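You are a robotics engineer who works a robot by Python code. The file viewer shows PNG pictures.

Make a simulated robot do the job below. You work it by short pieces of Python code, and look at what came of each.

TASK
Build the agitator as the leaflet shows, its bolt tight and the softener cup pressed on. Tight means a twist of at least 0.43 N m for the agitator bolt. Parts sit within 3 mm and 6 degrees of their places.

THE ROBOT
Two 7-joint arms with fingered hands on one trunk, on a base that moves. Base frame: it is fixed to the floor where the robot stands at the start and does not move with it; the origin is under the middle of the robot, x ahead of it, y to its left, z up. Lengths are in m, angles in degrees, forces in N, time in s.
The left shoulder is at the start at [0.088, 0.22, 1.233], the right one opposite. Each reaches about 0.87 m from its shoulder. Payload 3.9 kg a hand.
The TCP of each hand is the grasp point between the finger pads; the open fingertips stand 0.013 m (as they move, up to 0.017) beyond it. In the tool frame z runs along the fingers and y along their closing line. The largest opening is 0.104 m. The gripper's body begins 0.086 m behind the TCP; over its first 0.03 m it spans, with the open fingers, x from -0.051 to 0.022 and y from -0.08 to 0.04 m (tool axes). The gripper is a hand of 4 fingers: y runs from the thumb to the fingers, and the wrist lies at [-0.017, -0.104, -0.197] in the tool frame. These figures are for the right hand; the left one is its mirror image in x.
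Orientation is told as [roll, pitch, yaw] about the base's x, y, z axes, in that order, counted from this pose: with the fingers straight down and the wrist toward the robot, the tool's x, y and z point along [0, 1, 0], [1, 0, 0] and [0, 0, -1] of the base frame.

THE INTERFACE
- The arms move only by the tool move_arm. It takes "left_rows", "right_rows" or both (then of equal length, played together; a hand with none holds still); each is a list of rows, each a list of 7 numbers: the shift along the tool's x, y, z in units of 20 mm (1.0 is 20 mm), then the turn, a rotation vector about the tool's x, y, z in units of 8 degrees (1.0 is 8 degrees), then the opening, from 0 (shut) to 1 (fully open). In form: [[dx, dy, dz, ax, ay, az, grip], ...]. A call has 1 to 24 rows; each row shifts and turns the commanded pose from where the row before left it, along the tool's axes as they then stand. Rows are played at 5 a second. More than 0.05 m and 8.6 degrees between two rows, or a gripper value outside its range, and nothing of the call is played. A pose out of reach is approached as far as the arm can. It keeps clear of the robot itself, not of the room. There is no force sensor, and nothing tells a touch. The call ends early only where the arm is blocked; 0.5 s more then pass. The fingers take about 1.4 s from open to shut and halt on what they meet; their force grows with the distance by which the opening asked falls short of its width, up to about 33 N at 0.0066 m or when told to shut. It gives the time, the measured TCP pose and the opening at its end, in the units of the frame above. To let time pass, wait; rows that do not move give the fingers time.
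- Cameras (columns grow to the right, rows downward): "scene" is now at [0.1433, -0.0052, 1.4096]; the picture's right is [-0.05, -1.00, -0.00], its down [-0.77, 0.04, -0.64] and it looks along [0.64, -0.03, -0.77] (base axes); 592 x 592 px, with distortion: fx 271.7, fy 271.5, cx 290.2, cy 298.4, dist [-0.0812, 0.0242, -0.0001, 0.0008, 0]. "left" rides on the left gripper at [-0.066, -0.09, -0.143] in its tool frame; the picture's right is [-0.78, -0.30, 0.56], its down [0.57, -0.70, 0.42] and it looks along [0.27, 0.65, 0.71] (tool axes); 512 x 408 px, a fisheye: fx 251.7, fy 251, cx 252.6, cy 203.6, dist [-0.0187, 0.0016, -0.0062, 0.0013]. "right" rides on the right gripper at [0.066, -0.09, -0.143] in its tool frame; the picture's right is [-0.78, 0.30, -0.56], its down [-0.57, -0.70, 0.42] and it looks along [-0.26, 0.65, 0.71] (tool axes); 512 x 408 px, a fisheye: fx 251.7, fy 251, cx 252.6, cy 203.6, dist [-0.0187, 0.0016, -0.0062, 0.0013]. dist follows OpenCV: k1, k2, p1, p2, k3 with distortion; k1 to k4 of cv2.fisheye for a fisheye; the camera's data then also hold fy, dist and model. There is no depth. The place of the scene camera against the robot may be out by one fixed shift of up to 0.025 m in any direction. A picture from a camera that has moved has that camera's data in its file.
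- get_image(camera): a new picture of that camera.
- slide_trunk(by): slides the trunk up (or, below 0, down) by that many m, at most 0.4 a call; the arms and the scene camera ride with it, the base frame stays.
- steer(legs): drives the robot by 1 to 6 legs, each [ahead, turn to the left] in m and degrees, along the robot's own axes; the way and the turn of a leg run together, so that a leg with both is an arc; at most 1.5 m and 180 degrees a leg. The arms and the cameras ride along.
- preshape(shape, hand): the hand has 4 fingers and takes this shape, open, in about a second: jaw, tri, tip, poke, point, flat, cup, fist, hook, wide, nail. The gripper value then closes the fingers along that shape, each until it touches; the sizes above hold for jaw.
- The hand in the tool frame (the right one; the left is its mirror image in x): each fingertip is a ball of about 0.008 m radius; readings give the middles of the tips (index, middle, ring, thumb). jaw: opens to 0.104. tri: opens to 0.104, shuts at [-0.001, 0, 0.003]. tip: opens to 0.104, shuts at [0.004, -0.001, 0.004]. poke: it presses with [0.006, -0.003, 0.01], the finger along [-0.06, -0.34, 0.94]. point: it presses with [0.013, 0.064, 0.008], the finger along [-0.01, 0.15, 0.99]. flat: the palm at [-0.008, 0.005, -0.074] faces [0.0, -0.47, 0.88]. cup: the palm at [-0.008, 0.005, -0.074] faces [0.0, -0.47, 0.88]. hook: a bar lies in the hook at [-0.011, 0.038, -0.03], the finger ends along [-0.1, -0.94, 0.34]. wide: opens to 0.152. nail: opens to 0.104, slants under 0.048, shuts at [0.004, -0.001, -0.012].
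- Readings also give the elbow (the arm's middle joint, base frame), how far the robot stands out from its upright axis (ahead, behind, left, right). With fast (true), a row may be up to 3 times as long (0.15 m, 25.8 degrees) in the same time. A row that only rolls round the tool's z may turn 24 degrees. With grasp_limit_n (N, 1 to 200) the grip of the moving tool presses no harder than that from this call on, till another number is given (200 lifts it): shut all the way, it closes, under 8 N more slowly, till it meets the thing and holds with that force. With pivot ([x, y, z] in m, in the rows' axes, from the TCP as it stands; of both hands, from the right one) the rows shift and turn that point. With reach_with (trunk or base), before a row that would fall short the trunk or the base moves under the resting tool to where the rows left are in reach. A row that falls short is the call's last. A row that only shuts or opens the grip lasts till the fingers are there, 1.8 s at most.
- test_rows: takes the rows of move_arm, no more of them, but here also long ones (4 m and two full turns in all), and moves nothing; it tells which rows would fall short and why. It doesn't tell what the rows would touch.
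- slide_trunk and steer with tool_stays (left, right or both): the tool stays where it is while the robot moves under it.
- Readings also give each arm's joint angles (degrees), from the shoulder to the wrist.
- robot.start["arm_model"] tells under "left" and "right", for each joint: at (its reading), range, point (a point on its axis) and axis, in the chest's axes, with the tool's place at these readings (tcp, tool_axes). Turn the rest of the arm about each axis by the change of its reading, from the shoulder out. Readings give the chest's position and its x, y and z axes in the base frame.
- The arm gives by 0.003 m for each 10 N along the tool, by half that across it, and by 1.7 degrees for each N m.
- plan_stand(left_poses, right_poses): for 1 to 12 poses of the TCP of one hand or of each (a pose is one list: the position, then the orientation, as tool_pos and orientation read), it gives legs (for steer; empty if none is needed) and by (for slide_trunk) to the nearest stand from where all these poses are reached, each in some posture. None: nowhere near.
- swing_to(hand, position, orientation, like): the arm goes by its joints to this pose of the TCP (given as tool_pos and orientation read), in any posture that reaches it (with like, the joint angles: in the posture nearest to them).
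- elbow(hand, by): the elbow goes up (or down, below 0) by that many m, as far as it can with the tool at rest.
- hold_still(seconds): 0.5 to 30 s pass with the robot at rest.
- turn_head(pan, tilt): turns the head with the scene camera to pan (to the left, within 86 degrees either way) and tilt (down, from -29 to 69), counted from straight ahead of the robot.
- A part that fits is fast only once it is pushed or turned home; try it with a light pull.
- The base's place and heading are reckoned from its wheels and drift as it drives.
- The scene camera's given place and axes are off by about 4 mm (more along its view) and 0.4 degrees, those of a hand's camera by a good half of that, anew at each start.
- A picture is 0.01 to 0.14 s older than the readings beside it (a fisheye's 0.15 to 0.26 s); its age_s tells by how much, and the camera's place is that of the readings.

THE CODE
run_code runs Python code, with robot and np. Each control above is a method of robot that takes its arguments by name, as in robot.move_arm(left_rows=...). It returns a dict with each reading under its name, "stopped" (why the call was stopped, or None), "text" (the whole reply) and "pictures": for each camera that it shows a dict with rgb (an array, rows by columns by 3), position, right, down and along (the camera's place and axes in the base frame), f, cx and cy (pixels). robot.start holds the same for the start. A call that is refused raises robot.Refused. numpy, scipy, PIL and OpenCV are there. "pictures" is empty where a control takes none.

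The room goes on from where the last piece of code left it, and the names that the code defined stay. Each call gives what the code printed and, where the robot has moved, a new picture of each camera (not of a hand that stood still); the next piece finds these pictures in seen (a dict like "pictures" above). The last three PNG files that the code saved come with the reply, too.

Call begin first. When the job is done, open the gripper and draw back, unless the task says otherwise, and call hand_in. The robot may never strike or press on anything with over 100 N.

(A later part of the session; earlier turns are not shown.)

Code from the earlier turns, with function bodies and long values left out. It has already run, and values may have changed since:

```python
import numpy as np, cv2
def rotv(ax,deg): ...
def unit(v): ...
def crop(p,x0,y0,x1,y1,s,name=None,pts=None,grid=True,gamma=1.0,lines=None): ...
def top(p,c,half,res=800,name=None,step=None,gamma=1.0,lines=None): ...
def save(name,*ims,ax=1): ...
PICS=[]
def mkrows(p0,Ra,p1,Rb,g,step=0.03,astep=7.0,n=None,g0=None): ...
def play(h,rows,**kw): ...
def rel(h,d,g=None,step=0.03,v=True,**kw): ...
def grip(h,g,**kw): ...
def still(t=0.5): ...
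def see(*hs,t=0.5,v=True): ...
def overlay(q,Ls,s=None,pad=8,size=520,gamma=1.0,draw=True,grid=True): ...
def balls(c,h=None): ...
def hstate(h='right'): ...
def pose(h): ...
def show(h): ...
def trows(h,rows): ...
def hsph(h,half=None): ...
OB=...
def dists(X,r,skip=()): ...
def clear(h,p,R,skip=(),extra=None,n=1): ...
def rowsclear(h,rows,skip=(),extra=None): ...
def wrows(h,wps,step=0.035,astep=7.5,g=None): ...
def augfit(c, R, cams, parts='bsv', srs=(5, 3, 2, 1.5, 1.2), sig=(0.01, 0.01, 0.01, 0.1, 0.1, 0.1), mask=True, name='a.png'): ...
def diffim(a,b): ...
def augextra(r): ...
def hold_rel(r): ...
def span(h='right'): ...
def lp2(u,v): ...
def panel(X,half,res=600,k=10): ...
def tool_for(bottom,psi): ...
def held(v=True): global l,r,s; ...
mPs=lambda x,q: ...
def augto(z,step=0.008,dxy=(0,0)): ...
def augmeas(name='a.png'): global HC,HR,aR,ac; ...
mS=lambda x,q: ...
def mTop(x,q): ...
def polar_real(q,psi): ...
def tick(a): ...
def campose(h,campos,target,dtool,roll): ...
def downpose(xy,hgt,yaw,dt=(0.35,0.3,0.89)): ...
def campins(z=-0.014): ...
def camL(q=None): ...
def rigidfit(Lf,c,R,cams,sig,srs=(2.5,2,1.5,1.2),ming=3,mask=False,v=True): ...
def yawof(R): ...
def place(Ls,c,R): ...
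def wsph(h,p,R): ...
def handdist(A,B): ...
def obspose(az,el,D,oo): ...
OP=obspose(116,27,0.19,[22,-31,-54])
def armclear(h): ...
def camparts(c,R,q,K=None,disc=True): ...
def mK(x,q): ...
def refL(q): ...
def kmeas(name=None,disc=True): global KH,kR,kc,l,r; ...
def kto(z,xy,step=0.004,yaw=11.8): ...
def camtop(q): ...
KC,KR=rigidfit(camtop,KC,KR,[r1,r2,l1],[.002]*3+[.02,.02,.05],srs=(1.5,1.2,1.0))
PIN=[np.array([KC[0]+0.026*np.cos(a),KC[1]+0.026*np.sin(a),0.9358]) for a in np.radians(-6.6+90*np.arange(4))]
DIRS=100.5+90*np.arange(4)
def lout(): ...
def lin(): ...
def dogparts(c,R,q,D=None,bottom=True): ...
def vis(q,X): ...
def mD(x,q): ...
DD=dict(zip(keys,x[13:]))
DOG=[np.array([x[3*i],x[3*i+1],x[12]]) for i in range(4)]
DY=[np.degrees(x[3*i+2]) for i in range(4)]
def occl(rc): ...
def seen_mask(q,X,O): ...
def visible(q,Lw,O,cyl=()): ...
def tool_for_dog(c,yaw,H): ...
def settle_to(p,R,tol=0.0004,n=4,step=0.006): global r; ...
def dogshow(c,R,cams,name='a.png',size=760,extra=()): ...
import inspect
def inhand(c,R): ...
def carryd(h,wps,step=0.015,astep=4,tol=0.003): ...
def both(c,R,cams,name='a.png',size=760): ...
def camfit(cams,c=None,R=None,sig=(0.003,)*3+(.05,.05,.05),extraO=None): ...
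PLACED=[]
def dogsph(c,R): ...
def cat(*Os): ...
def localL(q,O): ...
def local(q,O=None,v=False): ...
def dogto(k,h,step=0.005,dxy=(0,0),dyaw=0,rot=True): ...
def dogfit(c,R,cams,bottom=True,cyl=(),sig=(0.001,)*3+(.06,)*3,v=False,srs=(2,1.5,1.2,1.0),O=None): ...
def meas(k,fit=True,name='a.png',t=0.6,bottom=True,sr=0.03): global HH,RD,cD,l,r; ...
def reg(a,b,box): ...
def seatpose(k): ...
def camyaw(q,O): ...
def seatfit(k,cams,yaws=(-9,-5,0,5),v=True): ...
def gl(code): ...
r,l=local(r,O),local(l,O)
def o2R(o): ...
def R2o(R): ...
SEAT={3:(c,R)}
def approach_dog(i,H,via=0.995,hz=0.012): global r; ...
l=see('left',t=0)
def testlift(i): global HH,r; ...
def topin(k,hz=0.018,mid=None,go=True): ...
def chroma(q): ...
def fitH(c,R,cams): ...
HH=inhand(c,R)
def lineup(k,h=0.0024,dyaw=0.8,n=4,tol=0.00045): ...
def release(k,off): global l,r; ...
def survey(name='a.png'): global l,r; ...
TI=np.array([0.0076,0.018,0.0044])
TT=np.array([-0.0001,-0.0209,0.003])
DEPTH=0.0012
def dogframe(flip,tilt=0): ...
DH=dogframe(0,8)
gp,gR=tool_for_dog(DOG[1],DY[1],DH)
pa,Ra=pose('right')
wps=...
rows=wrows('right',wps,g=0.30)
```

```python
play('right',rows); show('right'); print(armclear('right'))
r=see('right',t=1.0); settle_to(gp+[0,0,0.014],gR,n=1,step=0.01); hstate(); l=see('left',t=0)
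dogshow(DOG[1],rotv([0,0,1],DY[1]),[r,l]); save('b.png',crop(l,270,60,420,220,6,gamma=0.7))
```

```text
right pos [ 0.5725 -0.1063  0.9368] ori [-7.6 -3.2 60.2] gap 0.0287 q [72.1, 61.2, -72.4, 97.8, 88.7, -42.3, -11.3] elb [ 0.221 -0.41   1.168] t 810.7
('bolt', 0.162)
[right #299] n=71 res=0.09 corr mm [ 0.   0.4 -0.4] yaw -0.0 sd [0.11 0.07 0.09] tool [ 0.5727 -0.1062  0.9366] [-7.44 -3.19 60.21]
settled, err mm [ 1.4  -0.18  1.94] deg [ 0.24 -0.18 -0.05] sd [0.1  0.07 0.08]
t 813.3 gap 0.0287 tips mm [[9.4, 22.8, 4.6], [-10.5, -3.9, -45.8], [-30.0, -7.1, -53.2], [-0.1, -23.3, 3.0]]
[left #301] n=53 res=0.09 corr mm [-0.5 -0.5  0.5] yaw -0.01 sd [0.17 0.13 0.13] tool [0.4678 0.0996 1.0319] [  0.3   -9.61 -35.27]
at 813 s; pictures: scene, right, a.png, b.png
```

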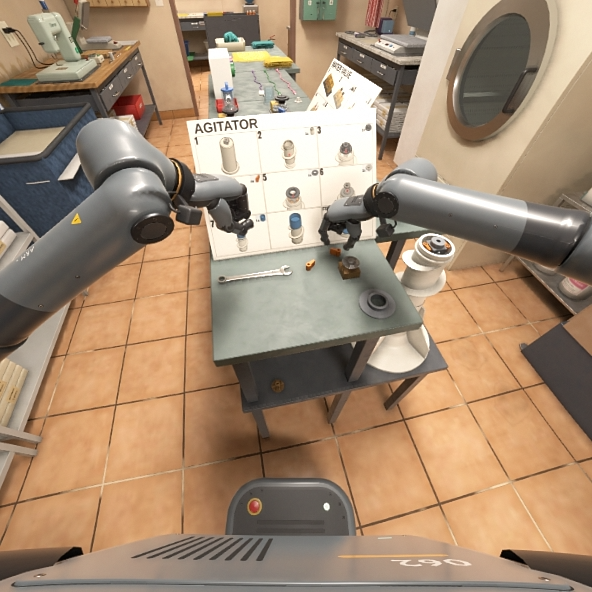

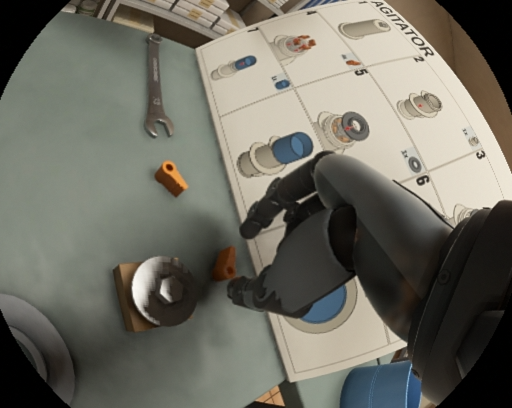

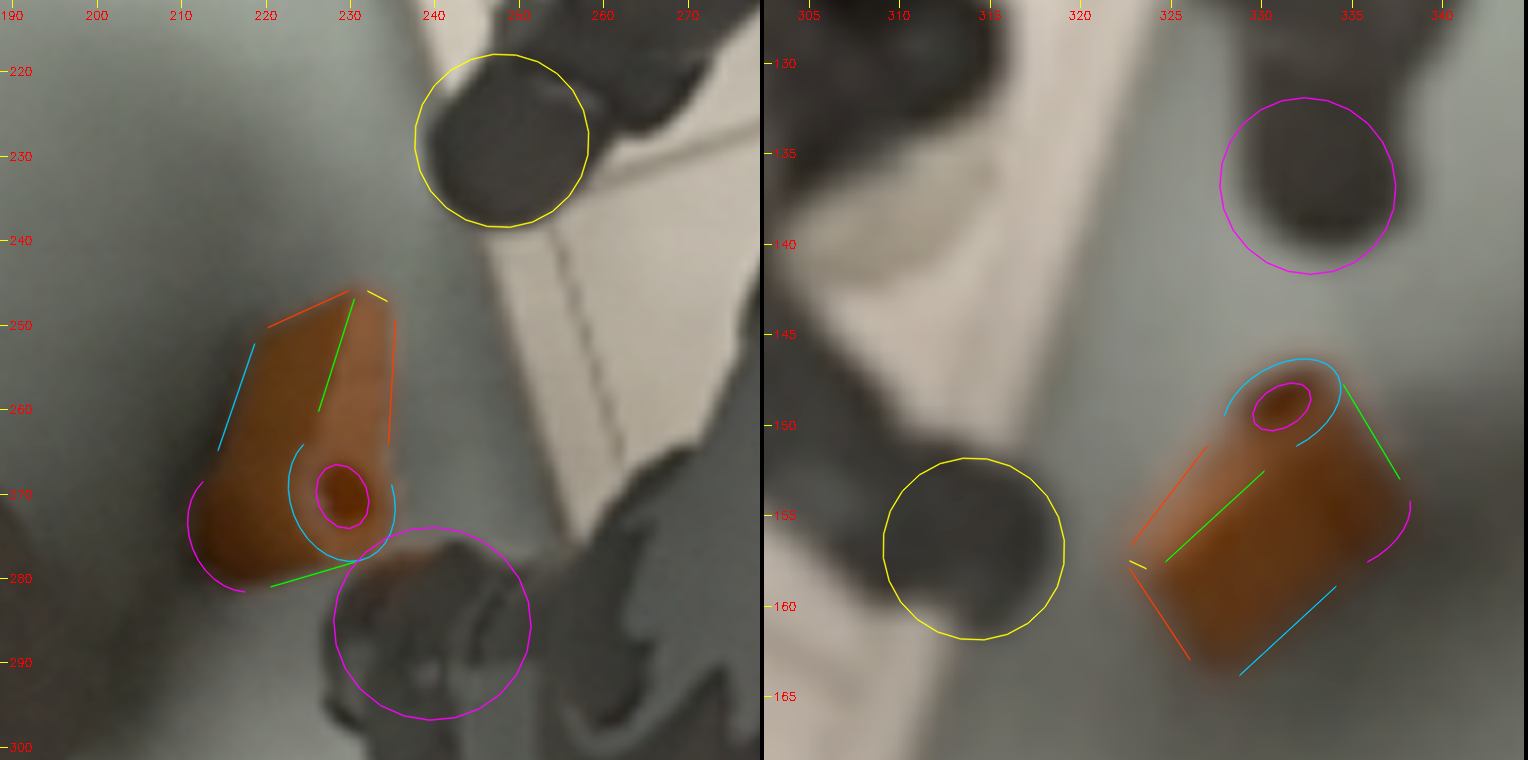

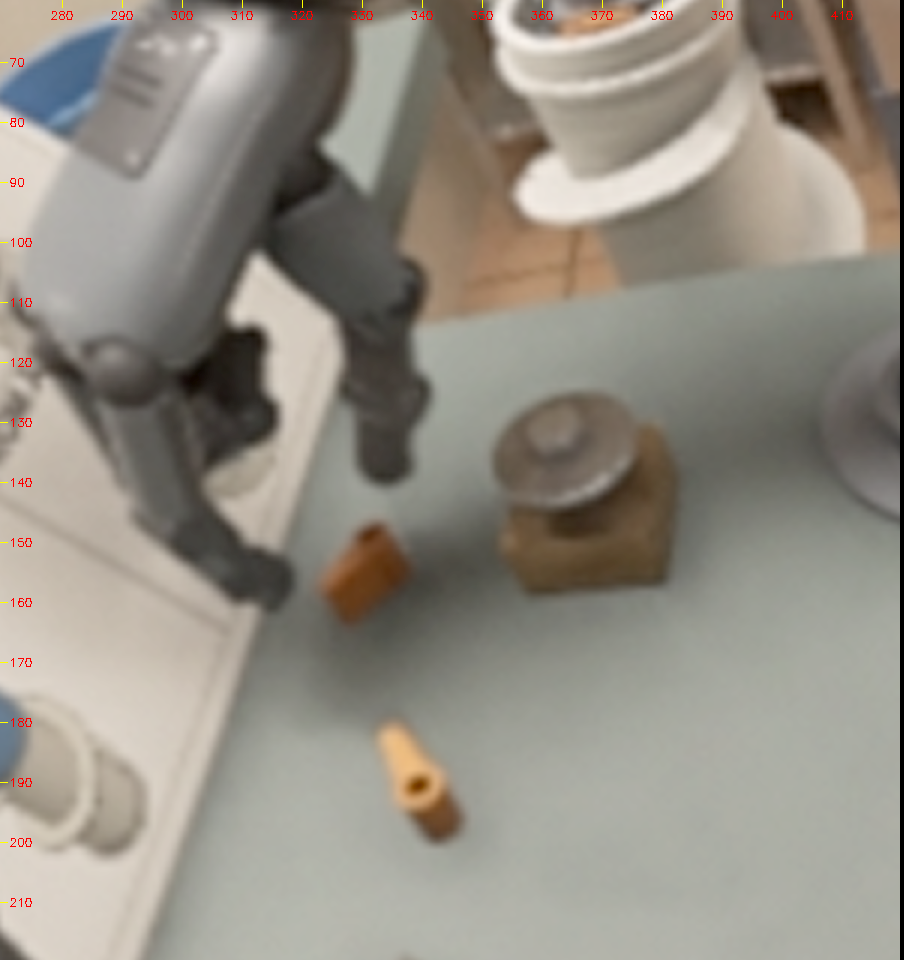

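```python
def tograsp(i):
    global l
    settle_to(gp+[0,0,0.005],gR,n=1); settle_to(gp,gR,n=5,step=0.003); hstate()
    Rd=rotv([0,0,1],DY[i]); print('closed balls in dog frame mm',[((r['tp']+r['tR']@t_-DOG[i])@Rd*1000).round(1) for t_ in (TI,TT)])
    l=see('left',t=0,v=False); dogshow(DOG[i],Rd,[r,l])
tograsp(1)
```

```text
settled, err mm [-0.54 -0.11  0.44] deg [-0.03  0.19  0.28] sd [0.11 0.07 0.08]
settled, err mm [-0.14 -0.41 -0.03] deg [-0.05  0.24 -0.23] sd [0.11 0.07 0.08]
t 820.0 gap 0.0287 tips mm [[9.4, 22.8, 4.6], [-10.5, -3.9, -45.8], [-30.0, -7.1, -53.2], [-0.1, -23.3, 3.0]]
closed balls in dog frame mm [array([26.8, -0.1, -1.3]), array([-12.9,   0.1,  -1.2])]
at 820 s; pictures: scene, right, a.png
```

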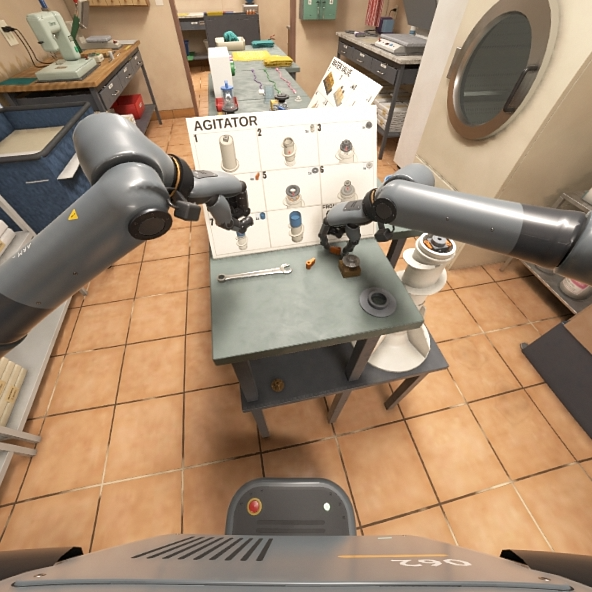

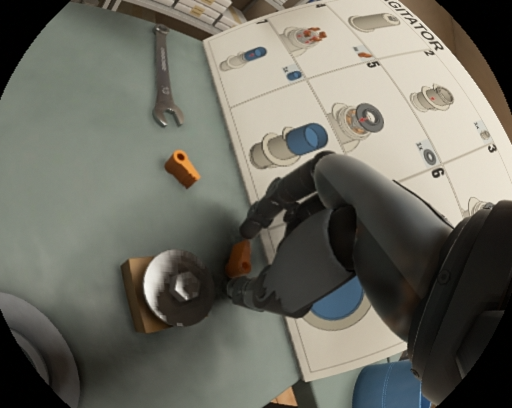

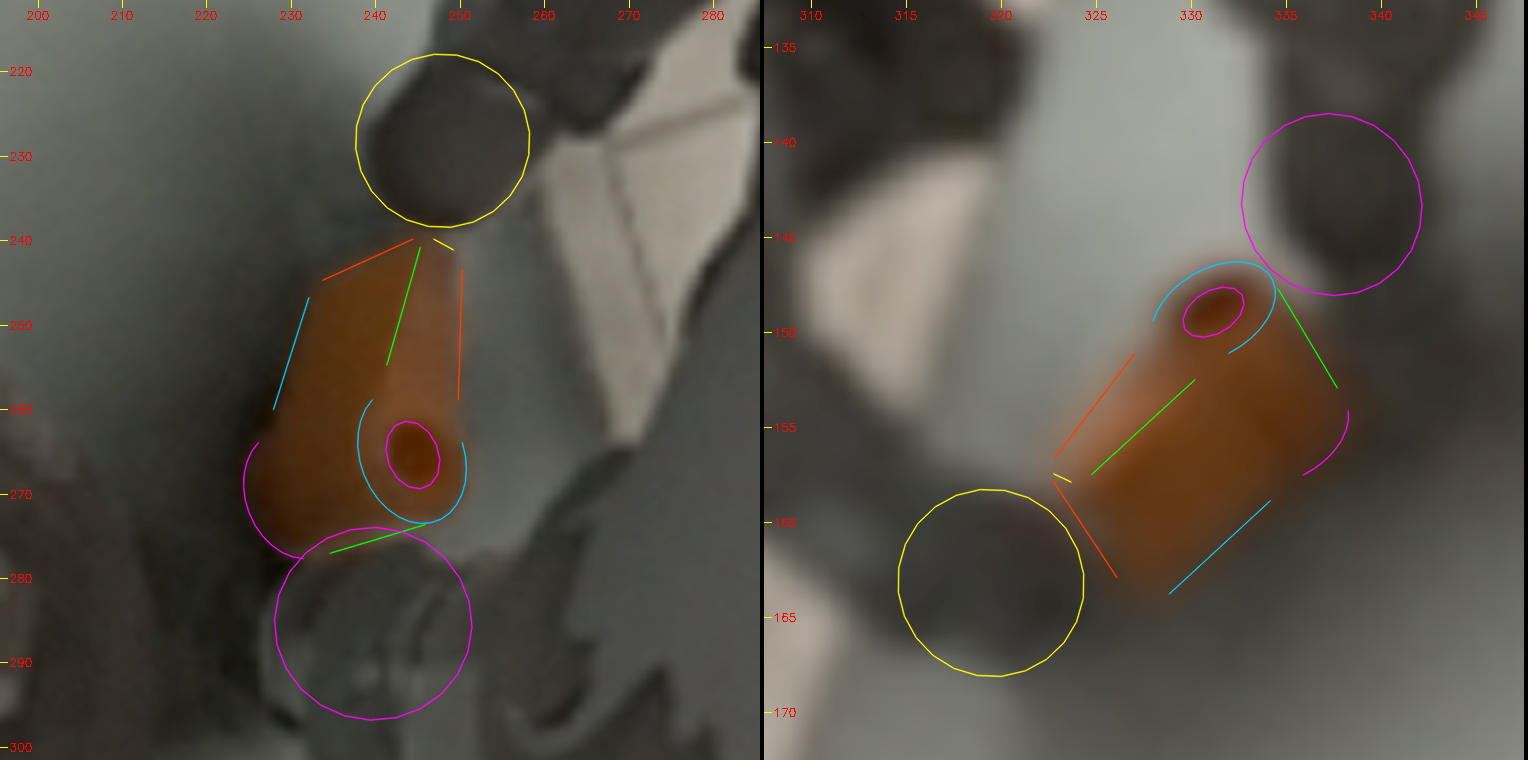

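```python
testlift(1)
```

```text
right gap 0.0215 tips [[0.0082, 0.0171, 0.0045], [-0.0113, -0.0037, -0.0509], [-0.0305, -0.0071, -0.0577], [-0.0017, -0.0207, 0.003]]
[right #309] n=78 res=0.09 corr mm [0.3 0.4 0.3] yaw -0.02 sd [0.11 0.07 0.08] tool [ 0.5779 -0.11    0.8994] [-7.29 -3.36 60.05]
t 822.1 gap 0.0215 tips mm [[8.2, 17.1, 4.5], [-11.3, -3.7, -50.9], [-30.1, -6.4, -60.0], [-1.7, -20.7, 3.0]]
[right #310] n=80 res=0.09 corr mm [-0.1  0.7 -0.2] yaw -0.01 sd [0.1  0.06 0.07] tool [ 0.5784 -0.11    0.9043] [-7.3  -3.38 60.06]
t 825.2 gap 0.0215 tips mm [[7.4, 18.3, 3.5], [-11.3, -3.7, -50.9], [-30.1, -6.4, -60.0], [0.3, -21.4, 3.6]]
at 825 s; pictures: scene, right, a.png
```

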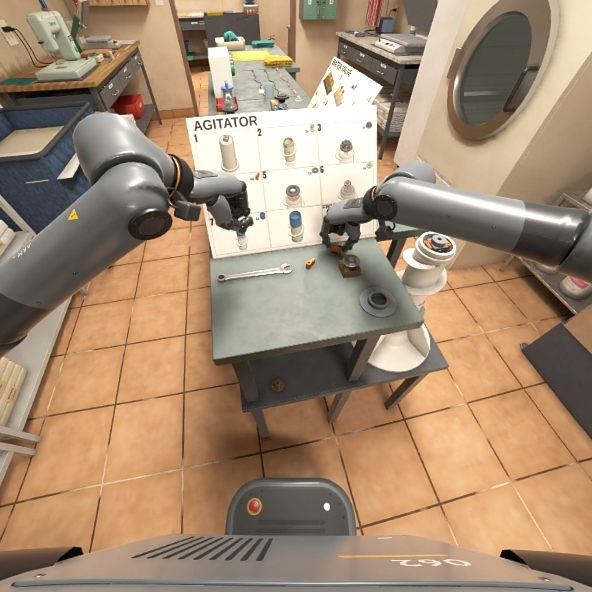

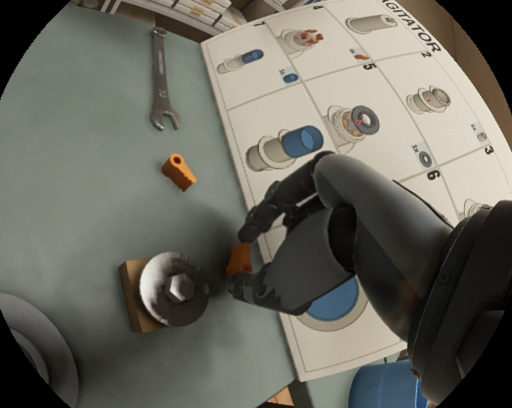

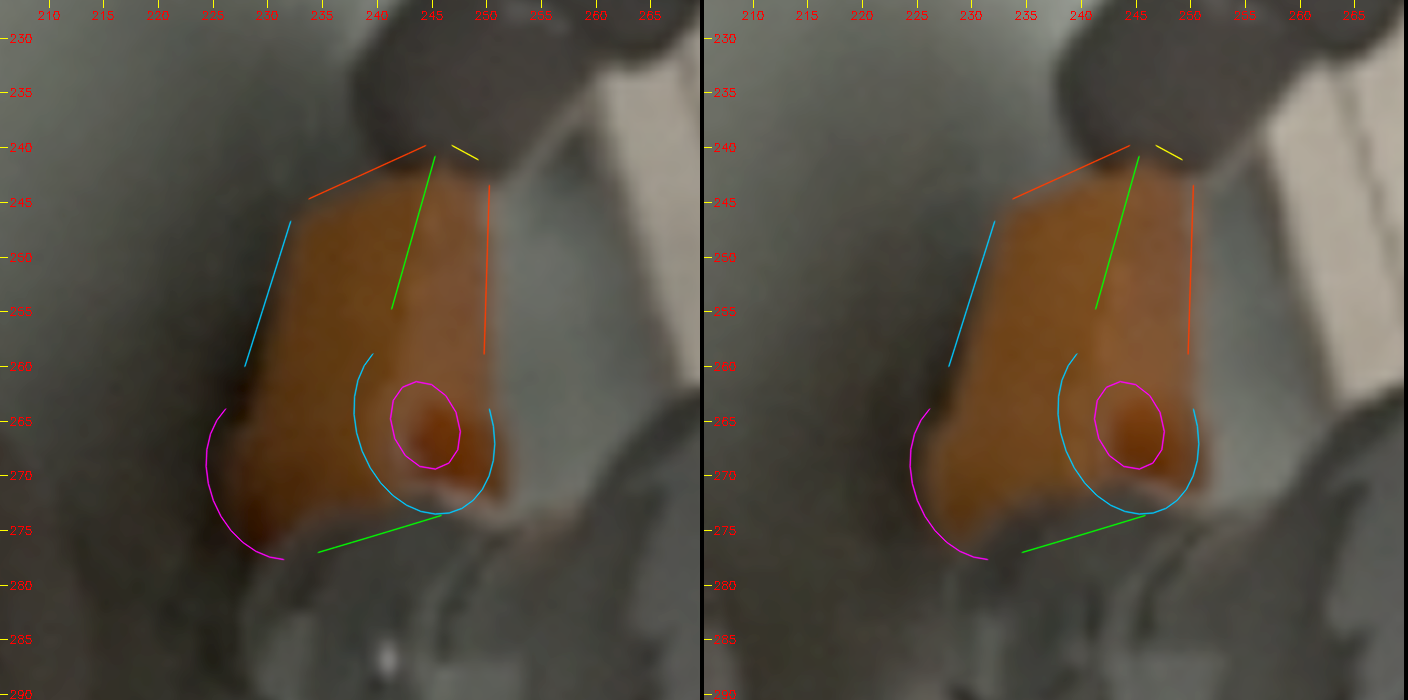

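```python
qa=r; still(3.0); r,l=see('right','left',t=0,v=False); hstate()
print(reg(qa,r,(228,240,254,272)))
c=r['tp']+r['tR']@HH[0]; R=r['tR']@HH[1]
c1,R1=dogfit(c,R,[r,l],sig=(0.0015,)*3+(.06,)*3,srs=(3,2,1.5,1.2),v=True); print(((c1-c)*1000).round(2),R1[:,2],np.degrees(np.arctan2(R1[1,0],R1[0,0])))
print('balls in dog frame',[((b_-c1)@R1*1000).round(1) for b_ in (balls(r)[0],balls(r)[3])])
dogshow(c1,R1,[r,l])
```

```text
t 828.2 gap 0.0217 tips mm [[7.4, 18.3, 3.5], [-11.3, -3.7, -50.9], [-30.1, -6.4, -60.0], [-0.4, -21.4, 3.2]]
(0.5, 0.125, 0.98)
fit [ 0.5732 -0.1173  0.9024 -0.0259 -0.0449  0.079 ] sd*1000 [ 0.32  0.25  0.32 18.16 16.42 15.56] n 109 / 132 med 0.21
[ 0.51 -1.35  1.08] [-0.0462  0.0238  0.9986] 75.64306957321564
balls in dog frame [array([28.1, -1.4, -1.1]), array([-12.2,   1.9,  -2.5])]
at 828 s; pictures: scene, a.png
```

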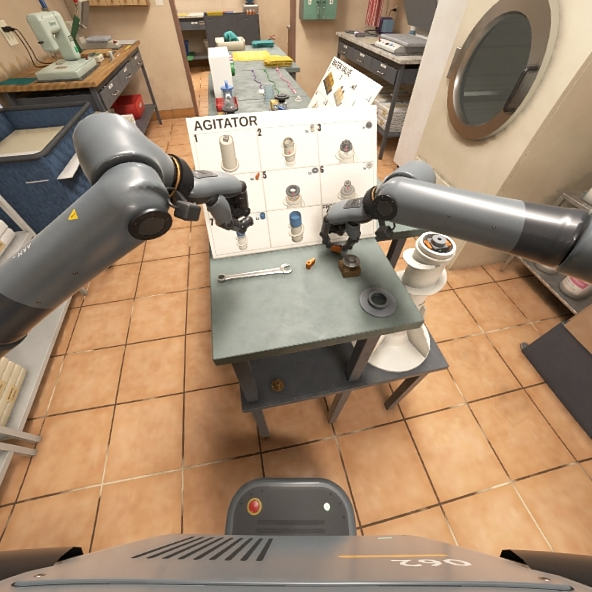

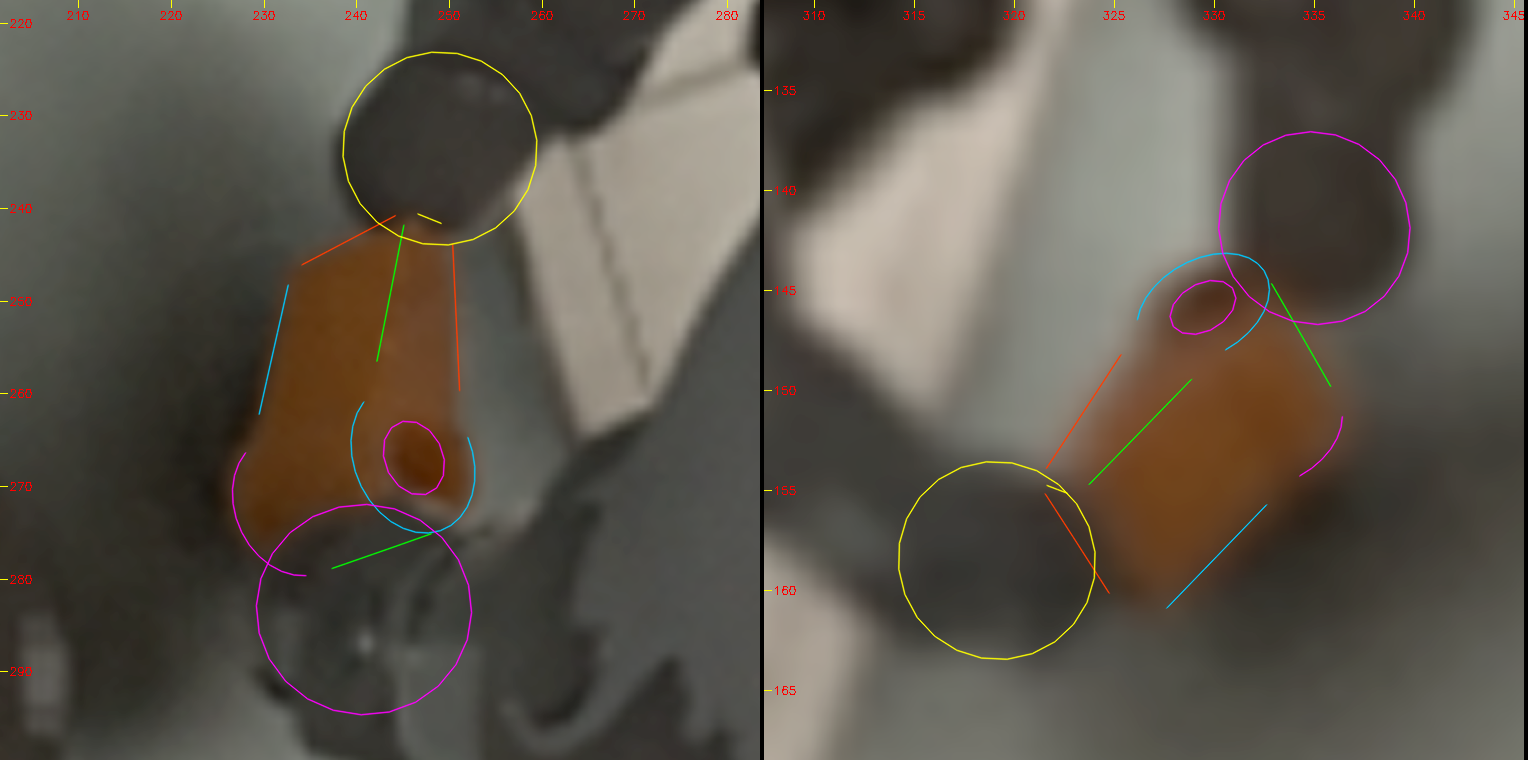

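```python
qs=[r]
for i in range(3):
    still(3.0); q=see('right',t=0,v=False); print(reg(qs[0],q,(236,258,254,271)),reg(qs[0],q,(230,238,254,252)),reg(qs[0],q,(228,274,256,298))); qs.append(q); hstate()
r=qs[-1]
save('a.png',*[crop(q,220,222,264,300,8,grid=False,gamma=0.55) for q in (PICS[309],qs[0],qs[-1],PICS[255])])
```

```text
(0.0, -0.125, 0.99) (0.0, 0.0, 0.99) (0.0, 0.0, 1.0)
t 831.2 gap 0.0217 tips mm [[7.4, 18.3, 3.5], [-11.3, -3.7, -50.9], [-30.1, -6.4, -60.0], [-0.4, -21.4, 3.2]]
(-0.5, 0.0, 0.97) (-0.125, 0.0, 0.98) (-1.0, -0.25, 0.96)
t 834.2 gap 0.0229 tips mm [[7.4, 18.3, 3.5], [-11.3, -3.7, -50.9], [-30.1, -6.4, -60.0], [-0.2, -20.3, 3.3]]
(0.125, 0.0, 0.97) (0.0, 0.0, 0.99) (0.0, 0.125, 0.98)
t 837.2 gap 0.0228 tips mm [[7.4, 18.3, 3.5], [-11.3, -3.7, -50.9], [-30.1, -6.4, -60.0], [0.0, -21.3, 2.8]]
at 837 s; pictures: scene, a.png
```

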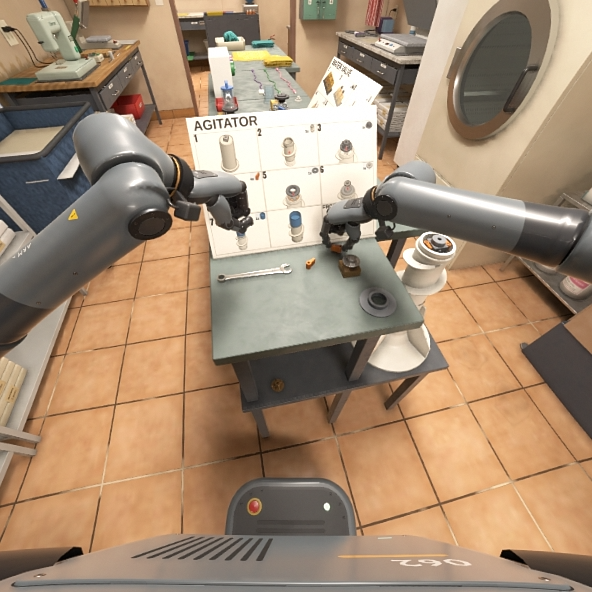

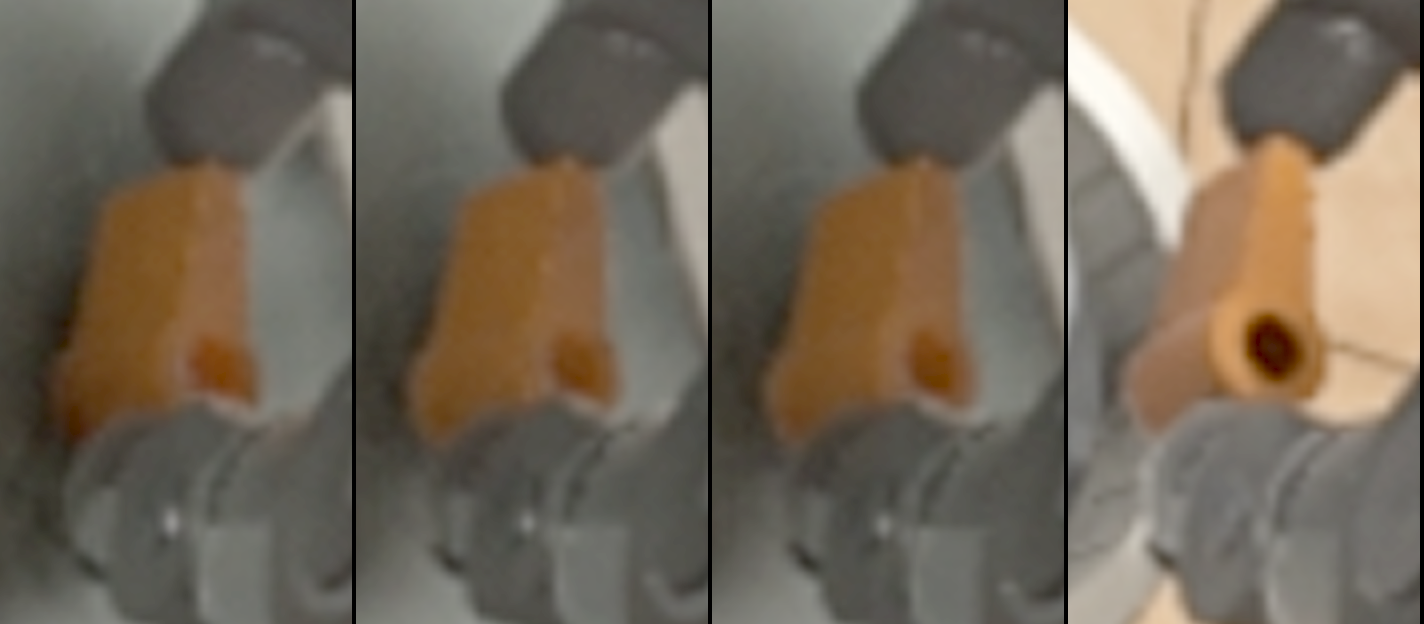

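```python
HH=inhand(c1,R1); cD,RD=c1,R1
pT,RT=tool_for_dog([PIN[0][0],PIN[0][1],0.9358+0.016+0.018],DIRS[0],HH); print(pT,R2o(RT))
pa,Ra=pose('right')
wps=[([pa[0]-0.003,pa[1],0.94],Ra),([pa[0]-0.015,pa[1]-0.005,0.988],Ra),([0.56,-0.22,0.988],o2R((R2o(Ra)+R2o(RT))/2)),([pT[0],pT[1],0.988],RT),(pT,RT)]
rows=wrows('right',wps,step=0.03); print(rowsclear('right',rows,skip=('table','boss','auger','post'))); trows('right',rows)
print(handdist(wsph('left',*OP),wsph('right',pT,RT)))
```

```text
[ 0.576  -0.3302  0.9717] [-4.3197 -3.2376 84.7282]
{'bolt': 0.014, 'leaflet': 0.09, 'cup': 0.114, 'side': 0.108}
13 every row is in reach
0.04787695234390037
at 837 s; pictures: scene
```

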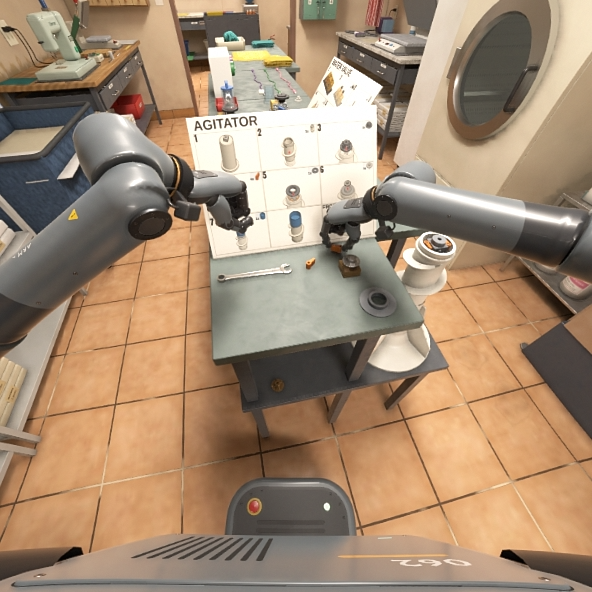

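```python
carryd('right',wps,step=0.012,astep=3); print(armclear('right'))
lin(); meas(0,t=1.0,sr=0.06)
```

```text
at [0.5748, -0.1101, 0.939] [-7.2, -3.4, 60.1] tips [[7.4, 18.3, 3.5], [0.0, -21.3, 2.8]] d 40.3 q [73.3, 61.9, -72.7, 97.5, 90.6, -42.5, -12.2] elb [0.2246, -0.4094, 1.1714]
at [0.5628, -0.116, 0.9913] [-7.3, -3.4, 60.2] tips [[7.4, 18.3, 3.5], [0.0, -21.3, 2.8]] d 40.3 q [77.0, 66.4, -70.6, 101.4, 94.5, -46.5, -11.4] elb [0.2146, -0.4212, 1.194]
at [0.5585, -0.2192, 0.983] [-6.3, -3.6, 72.6] tips [[7.7, 17.3, 4.8], [0.6, -21.0, 2.3]] d 39.0 q [69.2, 71.7, -61.1, 90.2, 116.4, -58.2, -47.6] elb [0.1834, -0.4429, 1.1823]
at [0.5749, -0.3291, 0.9895] [-4.0, -3.3, 84.9] tips [[7.6, 17.1, 4.1], [-0.2, -21.1, 3.1]] d 39.0 q [70.5, 62.9, -54.1, 57.4, 122.3, -84.6, -77.0] elb [0.216, -0.4171, 1.1723]
at [0.5759, -0.3285, 0.9718] [-4.1, -3.5, 84.8] tips [[7.6, 17.1, 4.1], [-0.2, -21.1, 3.1]] d 39.0 q [69.6, 62.3, -56.1, 57.0, 123.2, -82.4, -78.6] elb [0.218, -0.4131, 1.1691]
('boss', 0.183)
left pos [ 0.6495 -0.225   0.9775] ori [ 22.  -31.2 -54.1] gap 0.0 q [65.5, 0.3, -55.0, 54.2, 7.0, -29.7, 30.7] elb [0.253 0.144 1.047] t 848.5
('bolt', 0.113)
rigid: bottom-pin [ 0.74  1.8  16.89]
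in-hand change mm [ 0.6  -0.6  -0.57] deg [2.2 1.8 0.6]
loc [0.  0.8 0.4] [-0.3  0.1  0.3]
hole bottom - pin tip mm [ 0.82  1.82 16.35] axis [ 0.037 -0.041  0.998] yaw err 0.6 balls z [0.967, 0.9663]
t 849.5 gap 0.0211 tips mm [[7.6, 17.1, 4.1], [-11.3, -3.7, -50.9], [-30.1, -6.4, -60.0], [-0.2, -21.1, 3.1]]
at 850 s; pictures: scene, right, left, a.png
```

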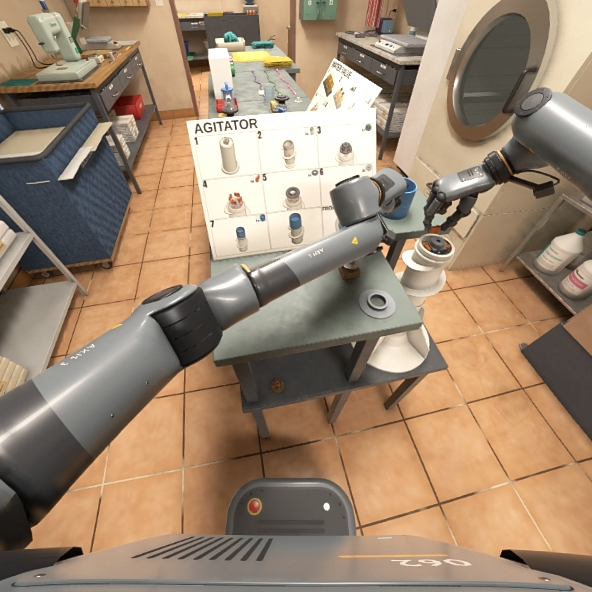

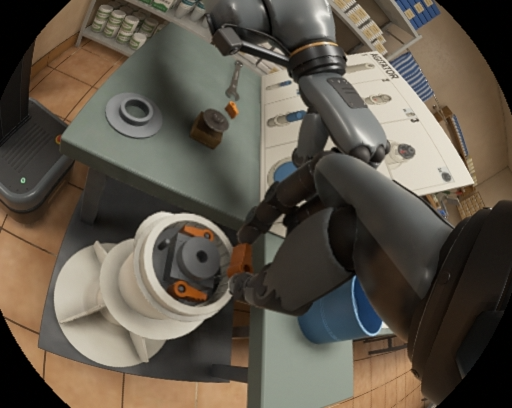

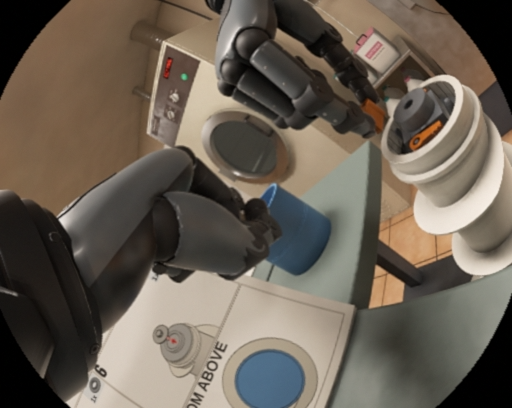

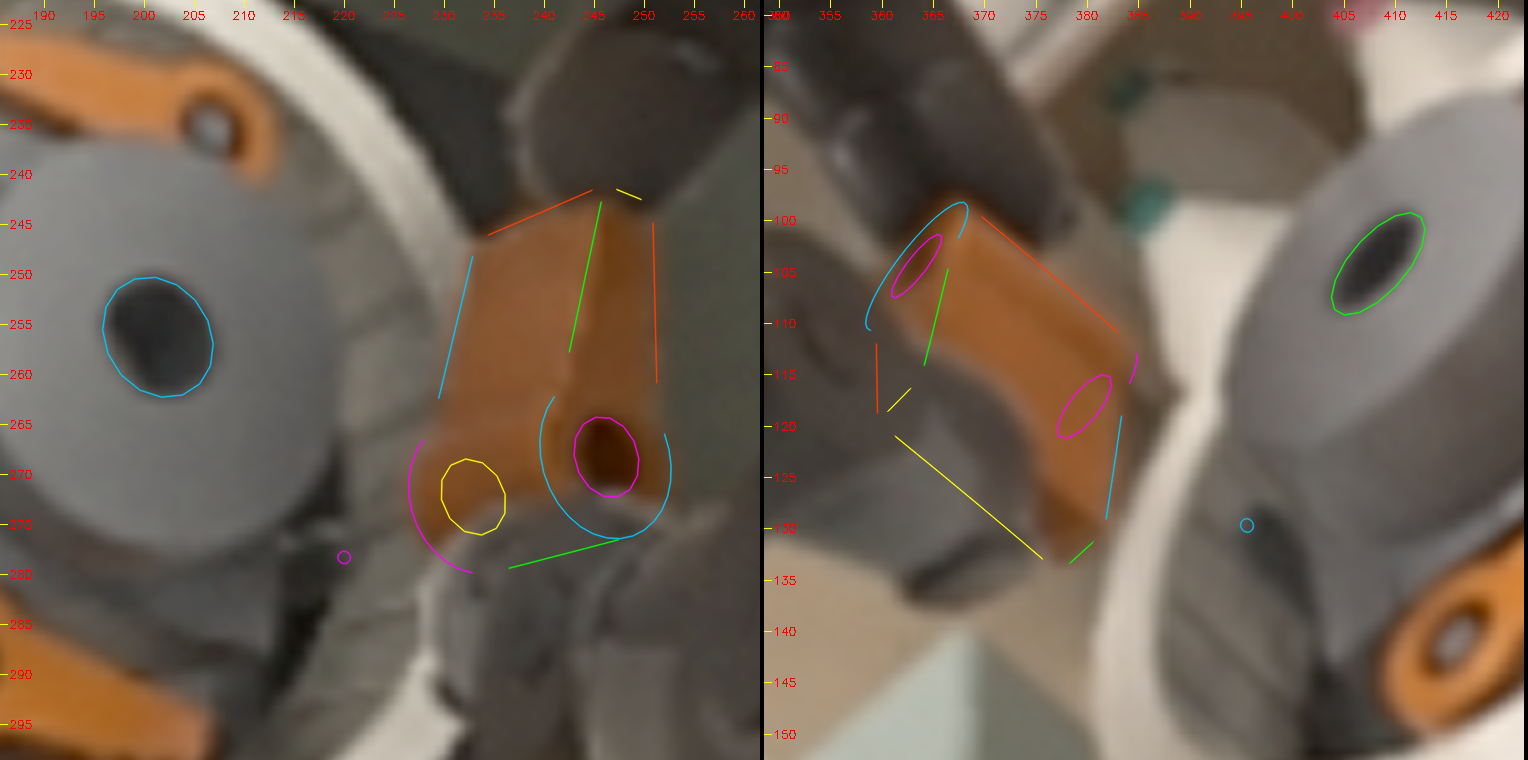

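```python
dogto(0,0.004,dyaw=0.3); meas(0,name='b.png'); lineup(0,dyaw=0.3)
```

```text
rigid: bottom-pin [-0.41 -0.12  5.14]
in-hand change mm [ 0.43 -0.18 -0.36] deg [-0.7 -0.7  0.8]
loc [0.1 0.6 0.3] [-0.2 -0.1  0.2]
hole bottom - pin tip mm [ 0.22 -0.48  4.79] axis [-0.016  0.013  1.   ] yaw err 0.9 balls z [0.9544, 0.9556]
t 851.2 gap 0.0211 tips mm [[7.6, 17.1, 4.1], [-11.3, -3.7, -50.9], [-30.1, -6.4, -60.0], [-0.2, -21.1, 3.1]]
rigid: bottom-pin [0.62 0.45 1.82]
in-hand change mm [-0.22  0.23  0.13] deg [ 0.2 -1.1  0.4]
loc [0.2 0.7 0.2] [-0.1 -0.2  0.1]
hole bottom - pin tip mm [0.71 0.75 1.96] axis [-0.035  0.008  0.999] yaw err 1.3 balls z [0.9515, 0.9526]
t 852.3 gap 0.0211 tips mm [[7.6, 17.1, 4.1], [-11.3, -3.7, -50.9], [-30.1, -6.4, -60.0], [-0.2, -21.1, 3.1]]
rigid: bottom-pin [-0.38 -0.54  3.4 ]
in-hand change mm [-0.    0.05 -0.03] deg [-0.2 -0.5  0.5]
loc [0.2 0.8 0.2] [-0.1 -0.1  0.2]
hole bottom - pin tip mm [-0.24 -0.55  3.37] axis [-0.012  0.012  1.   ] yaw err 0.8 balls z [0.9531, 0.9541]
t 853.6 gap 0.0211 tips mm [[7.6, 17.1, 4.1], [-11.3, -3.7, -50.9], [-30.1, -6.4, -60.0], [-0.2, -21.1, 3.1]]
rigid: bottom-pin [ 0.08 -0.01  1.64]
in-hand change mm [ 0.01 -0.02  0.03] deg [ 0.2  0.3 -0.2]
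loc [0.2 0.7 0.4] [-0.1 -0.2  0.1]
hole bottom - pin tip mm [0.01 0.01 1.67] axis [-0.006  0.009  1.   ] yaw err 0.5 balls z [0.9514, 0.9523]
t 854.9 gap 0.0211 tips mm [[7.6, 17.1, 4.1], [-11.3, -3.7, -50.9], [-30.1, -6.4, -60.0], [-0.2, -21.1, 3.1]]
at 855 s; pictures: scene, right, b.png, a.png
```

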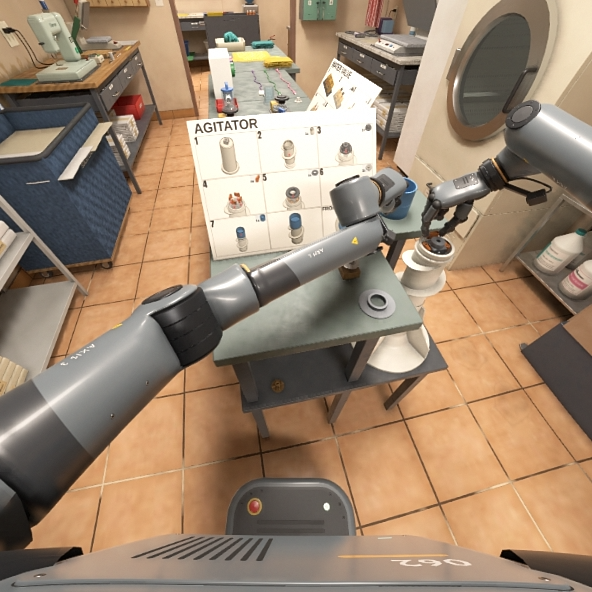

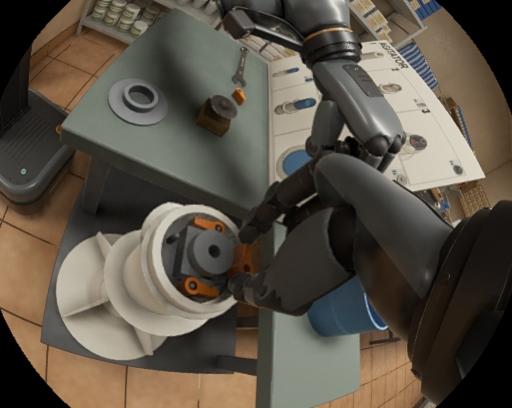

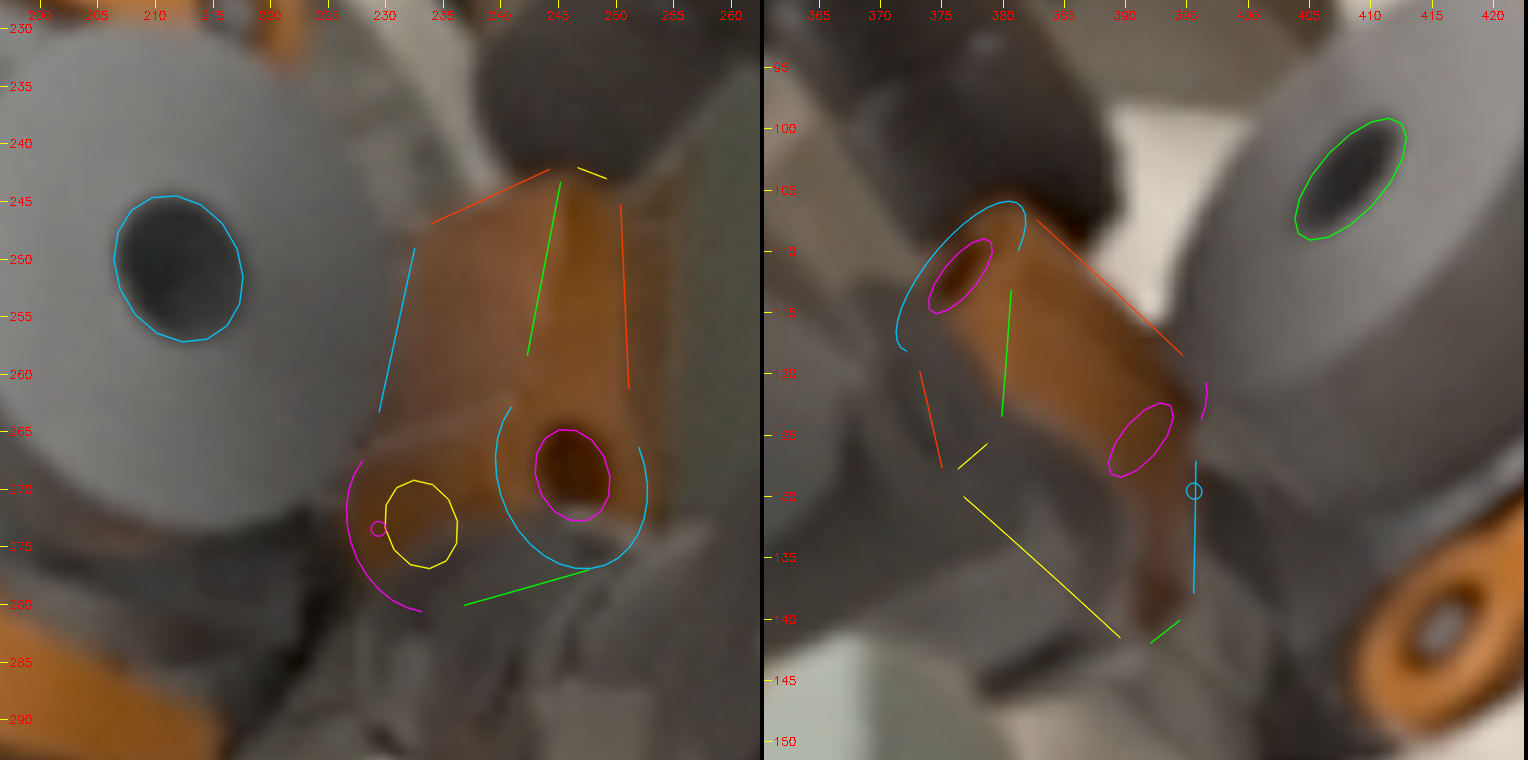

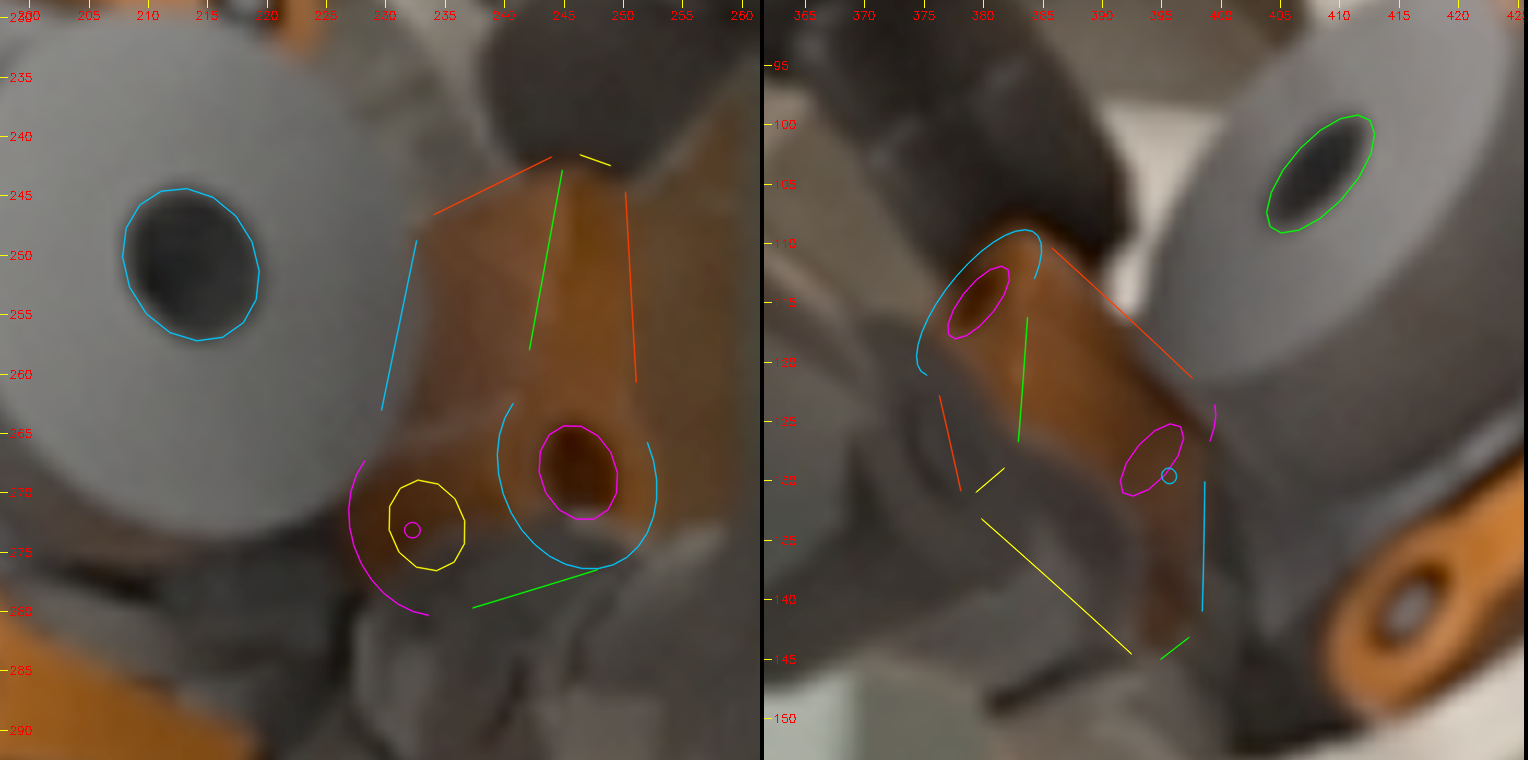

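```python
def insert(k,box):
    qa=r
    dogto(k,-0.001,step=0.0015,rot=False); meas(k,name='b.png'); print(reg(qa,r,box))
    b=cD-RD[:,2]*DD['H']-PIN[k]
    if np.hypot(b[0],b[1])<0.0009 and b[2]<0.0003:
        dz=min(balls(r)[0][2]-0.9455,balls(r)[3][2]-0.9470)
        dogto(k,b[2]-dz,step=0.0015,rot=False); meas(k); print(reg(qa,r,box))
insert(0,(238,258,254,271))
```

```text
rigid: bottom-pin [-0.64 -0.25 -0.89]
in-hand change mm [1.16 0.29 0.27] deg [0.1 0.7 0.8]
loc [0.1 0.6 0.5] [-0.3 -0.2  0.2]
hole bottom - pin tip mm [ 0.33  0.08 -0.62] axis [0.006 0.007 1.   ] yaw err 1.3 balls z [0.9489, 0.9496]
t 856.2 gap 0.0224 tips mm [[7.3, 17.5, 4.0], [-11.3, -3.7, -50.9], [-30.1, -6.4, -60.0], [-0.6, -20.4, 3.3]]
(3.25, -0.875, 0.86)
rigid: bottom-pin [ 0.6   0.29 -3.43]
in-hand change mm [ 0.24 -0.44 -0.21] deg [-0.1  0.8 -0.1]
loc [0.2 0.6 0.4] [-0.1  0.1  0.4]
hole bottom - pin tip mm [ 0.62 -0.19 -3.63] axis [0.019 0.008 1.   ] yaw err 1.2 balls z [0.9456, 0.948]
t 857.6 gap 0.0224 tips mm [[8.1, 17.4, 4.5], [-11.3, -3.7, -50.9], [-30.1, -6.4, -60.0], [0.4, -20.6, 2.0]]
(4.0, -0.25, 0.91)
at 858 s; pictures: scene, right, b.png, a.png
```

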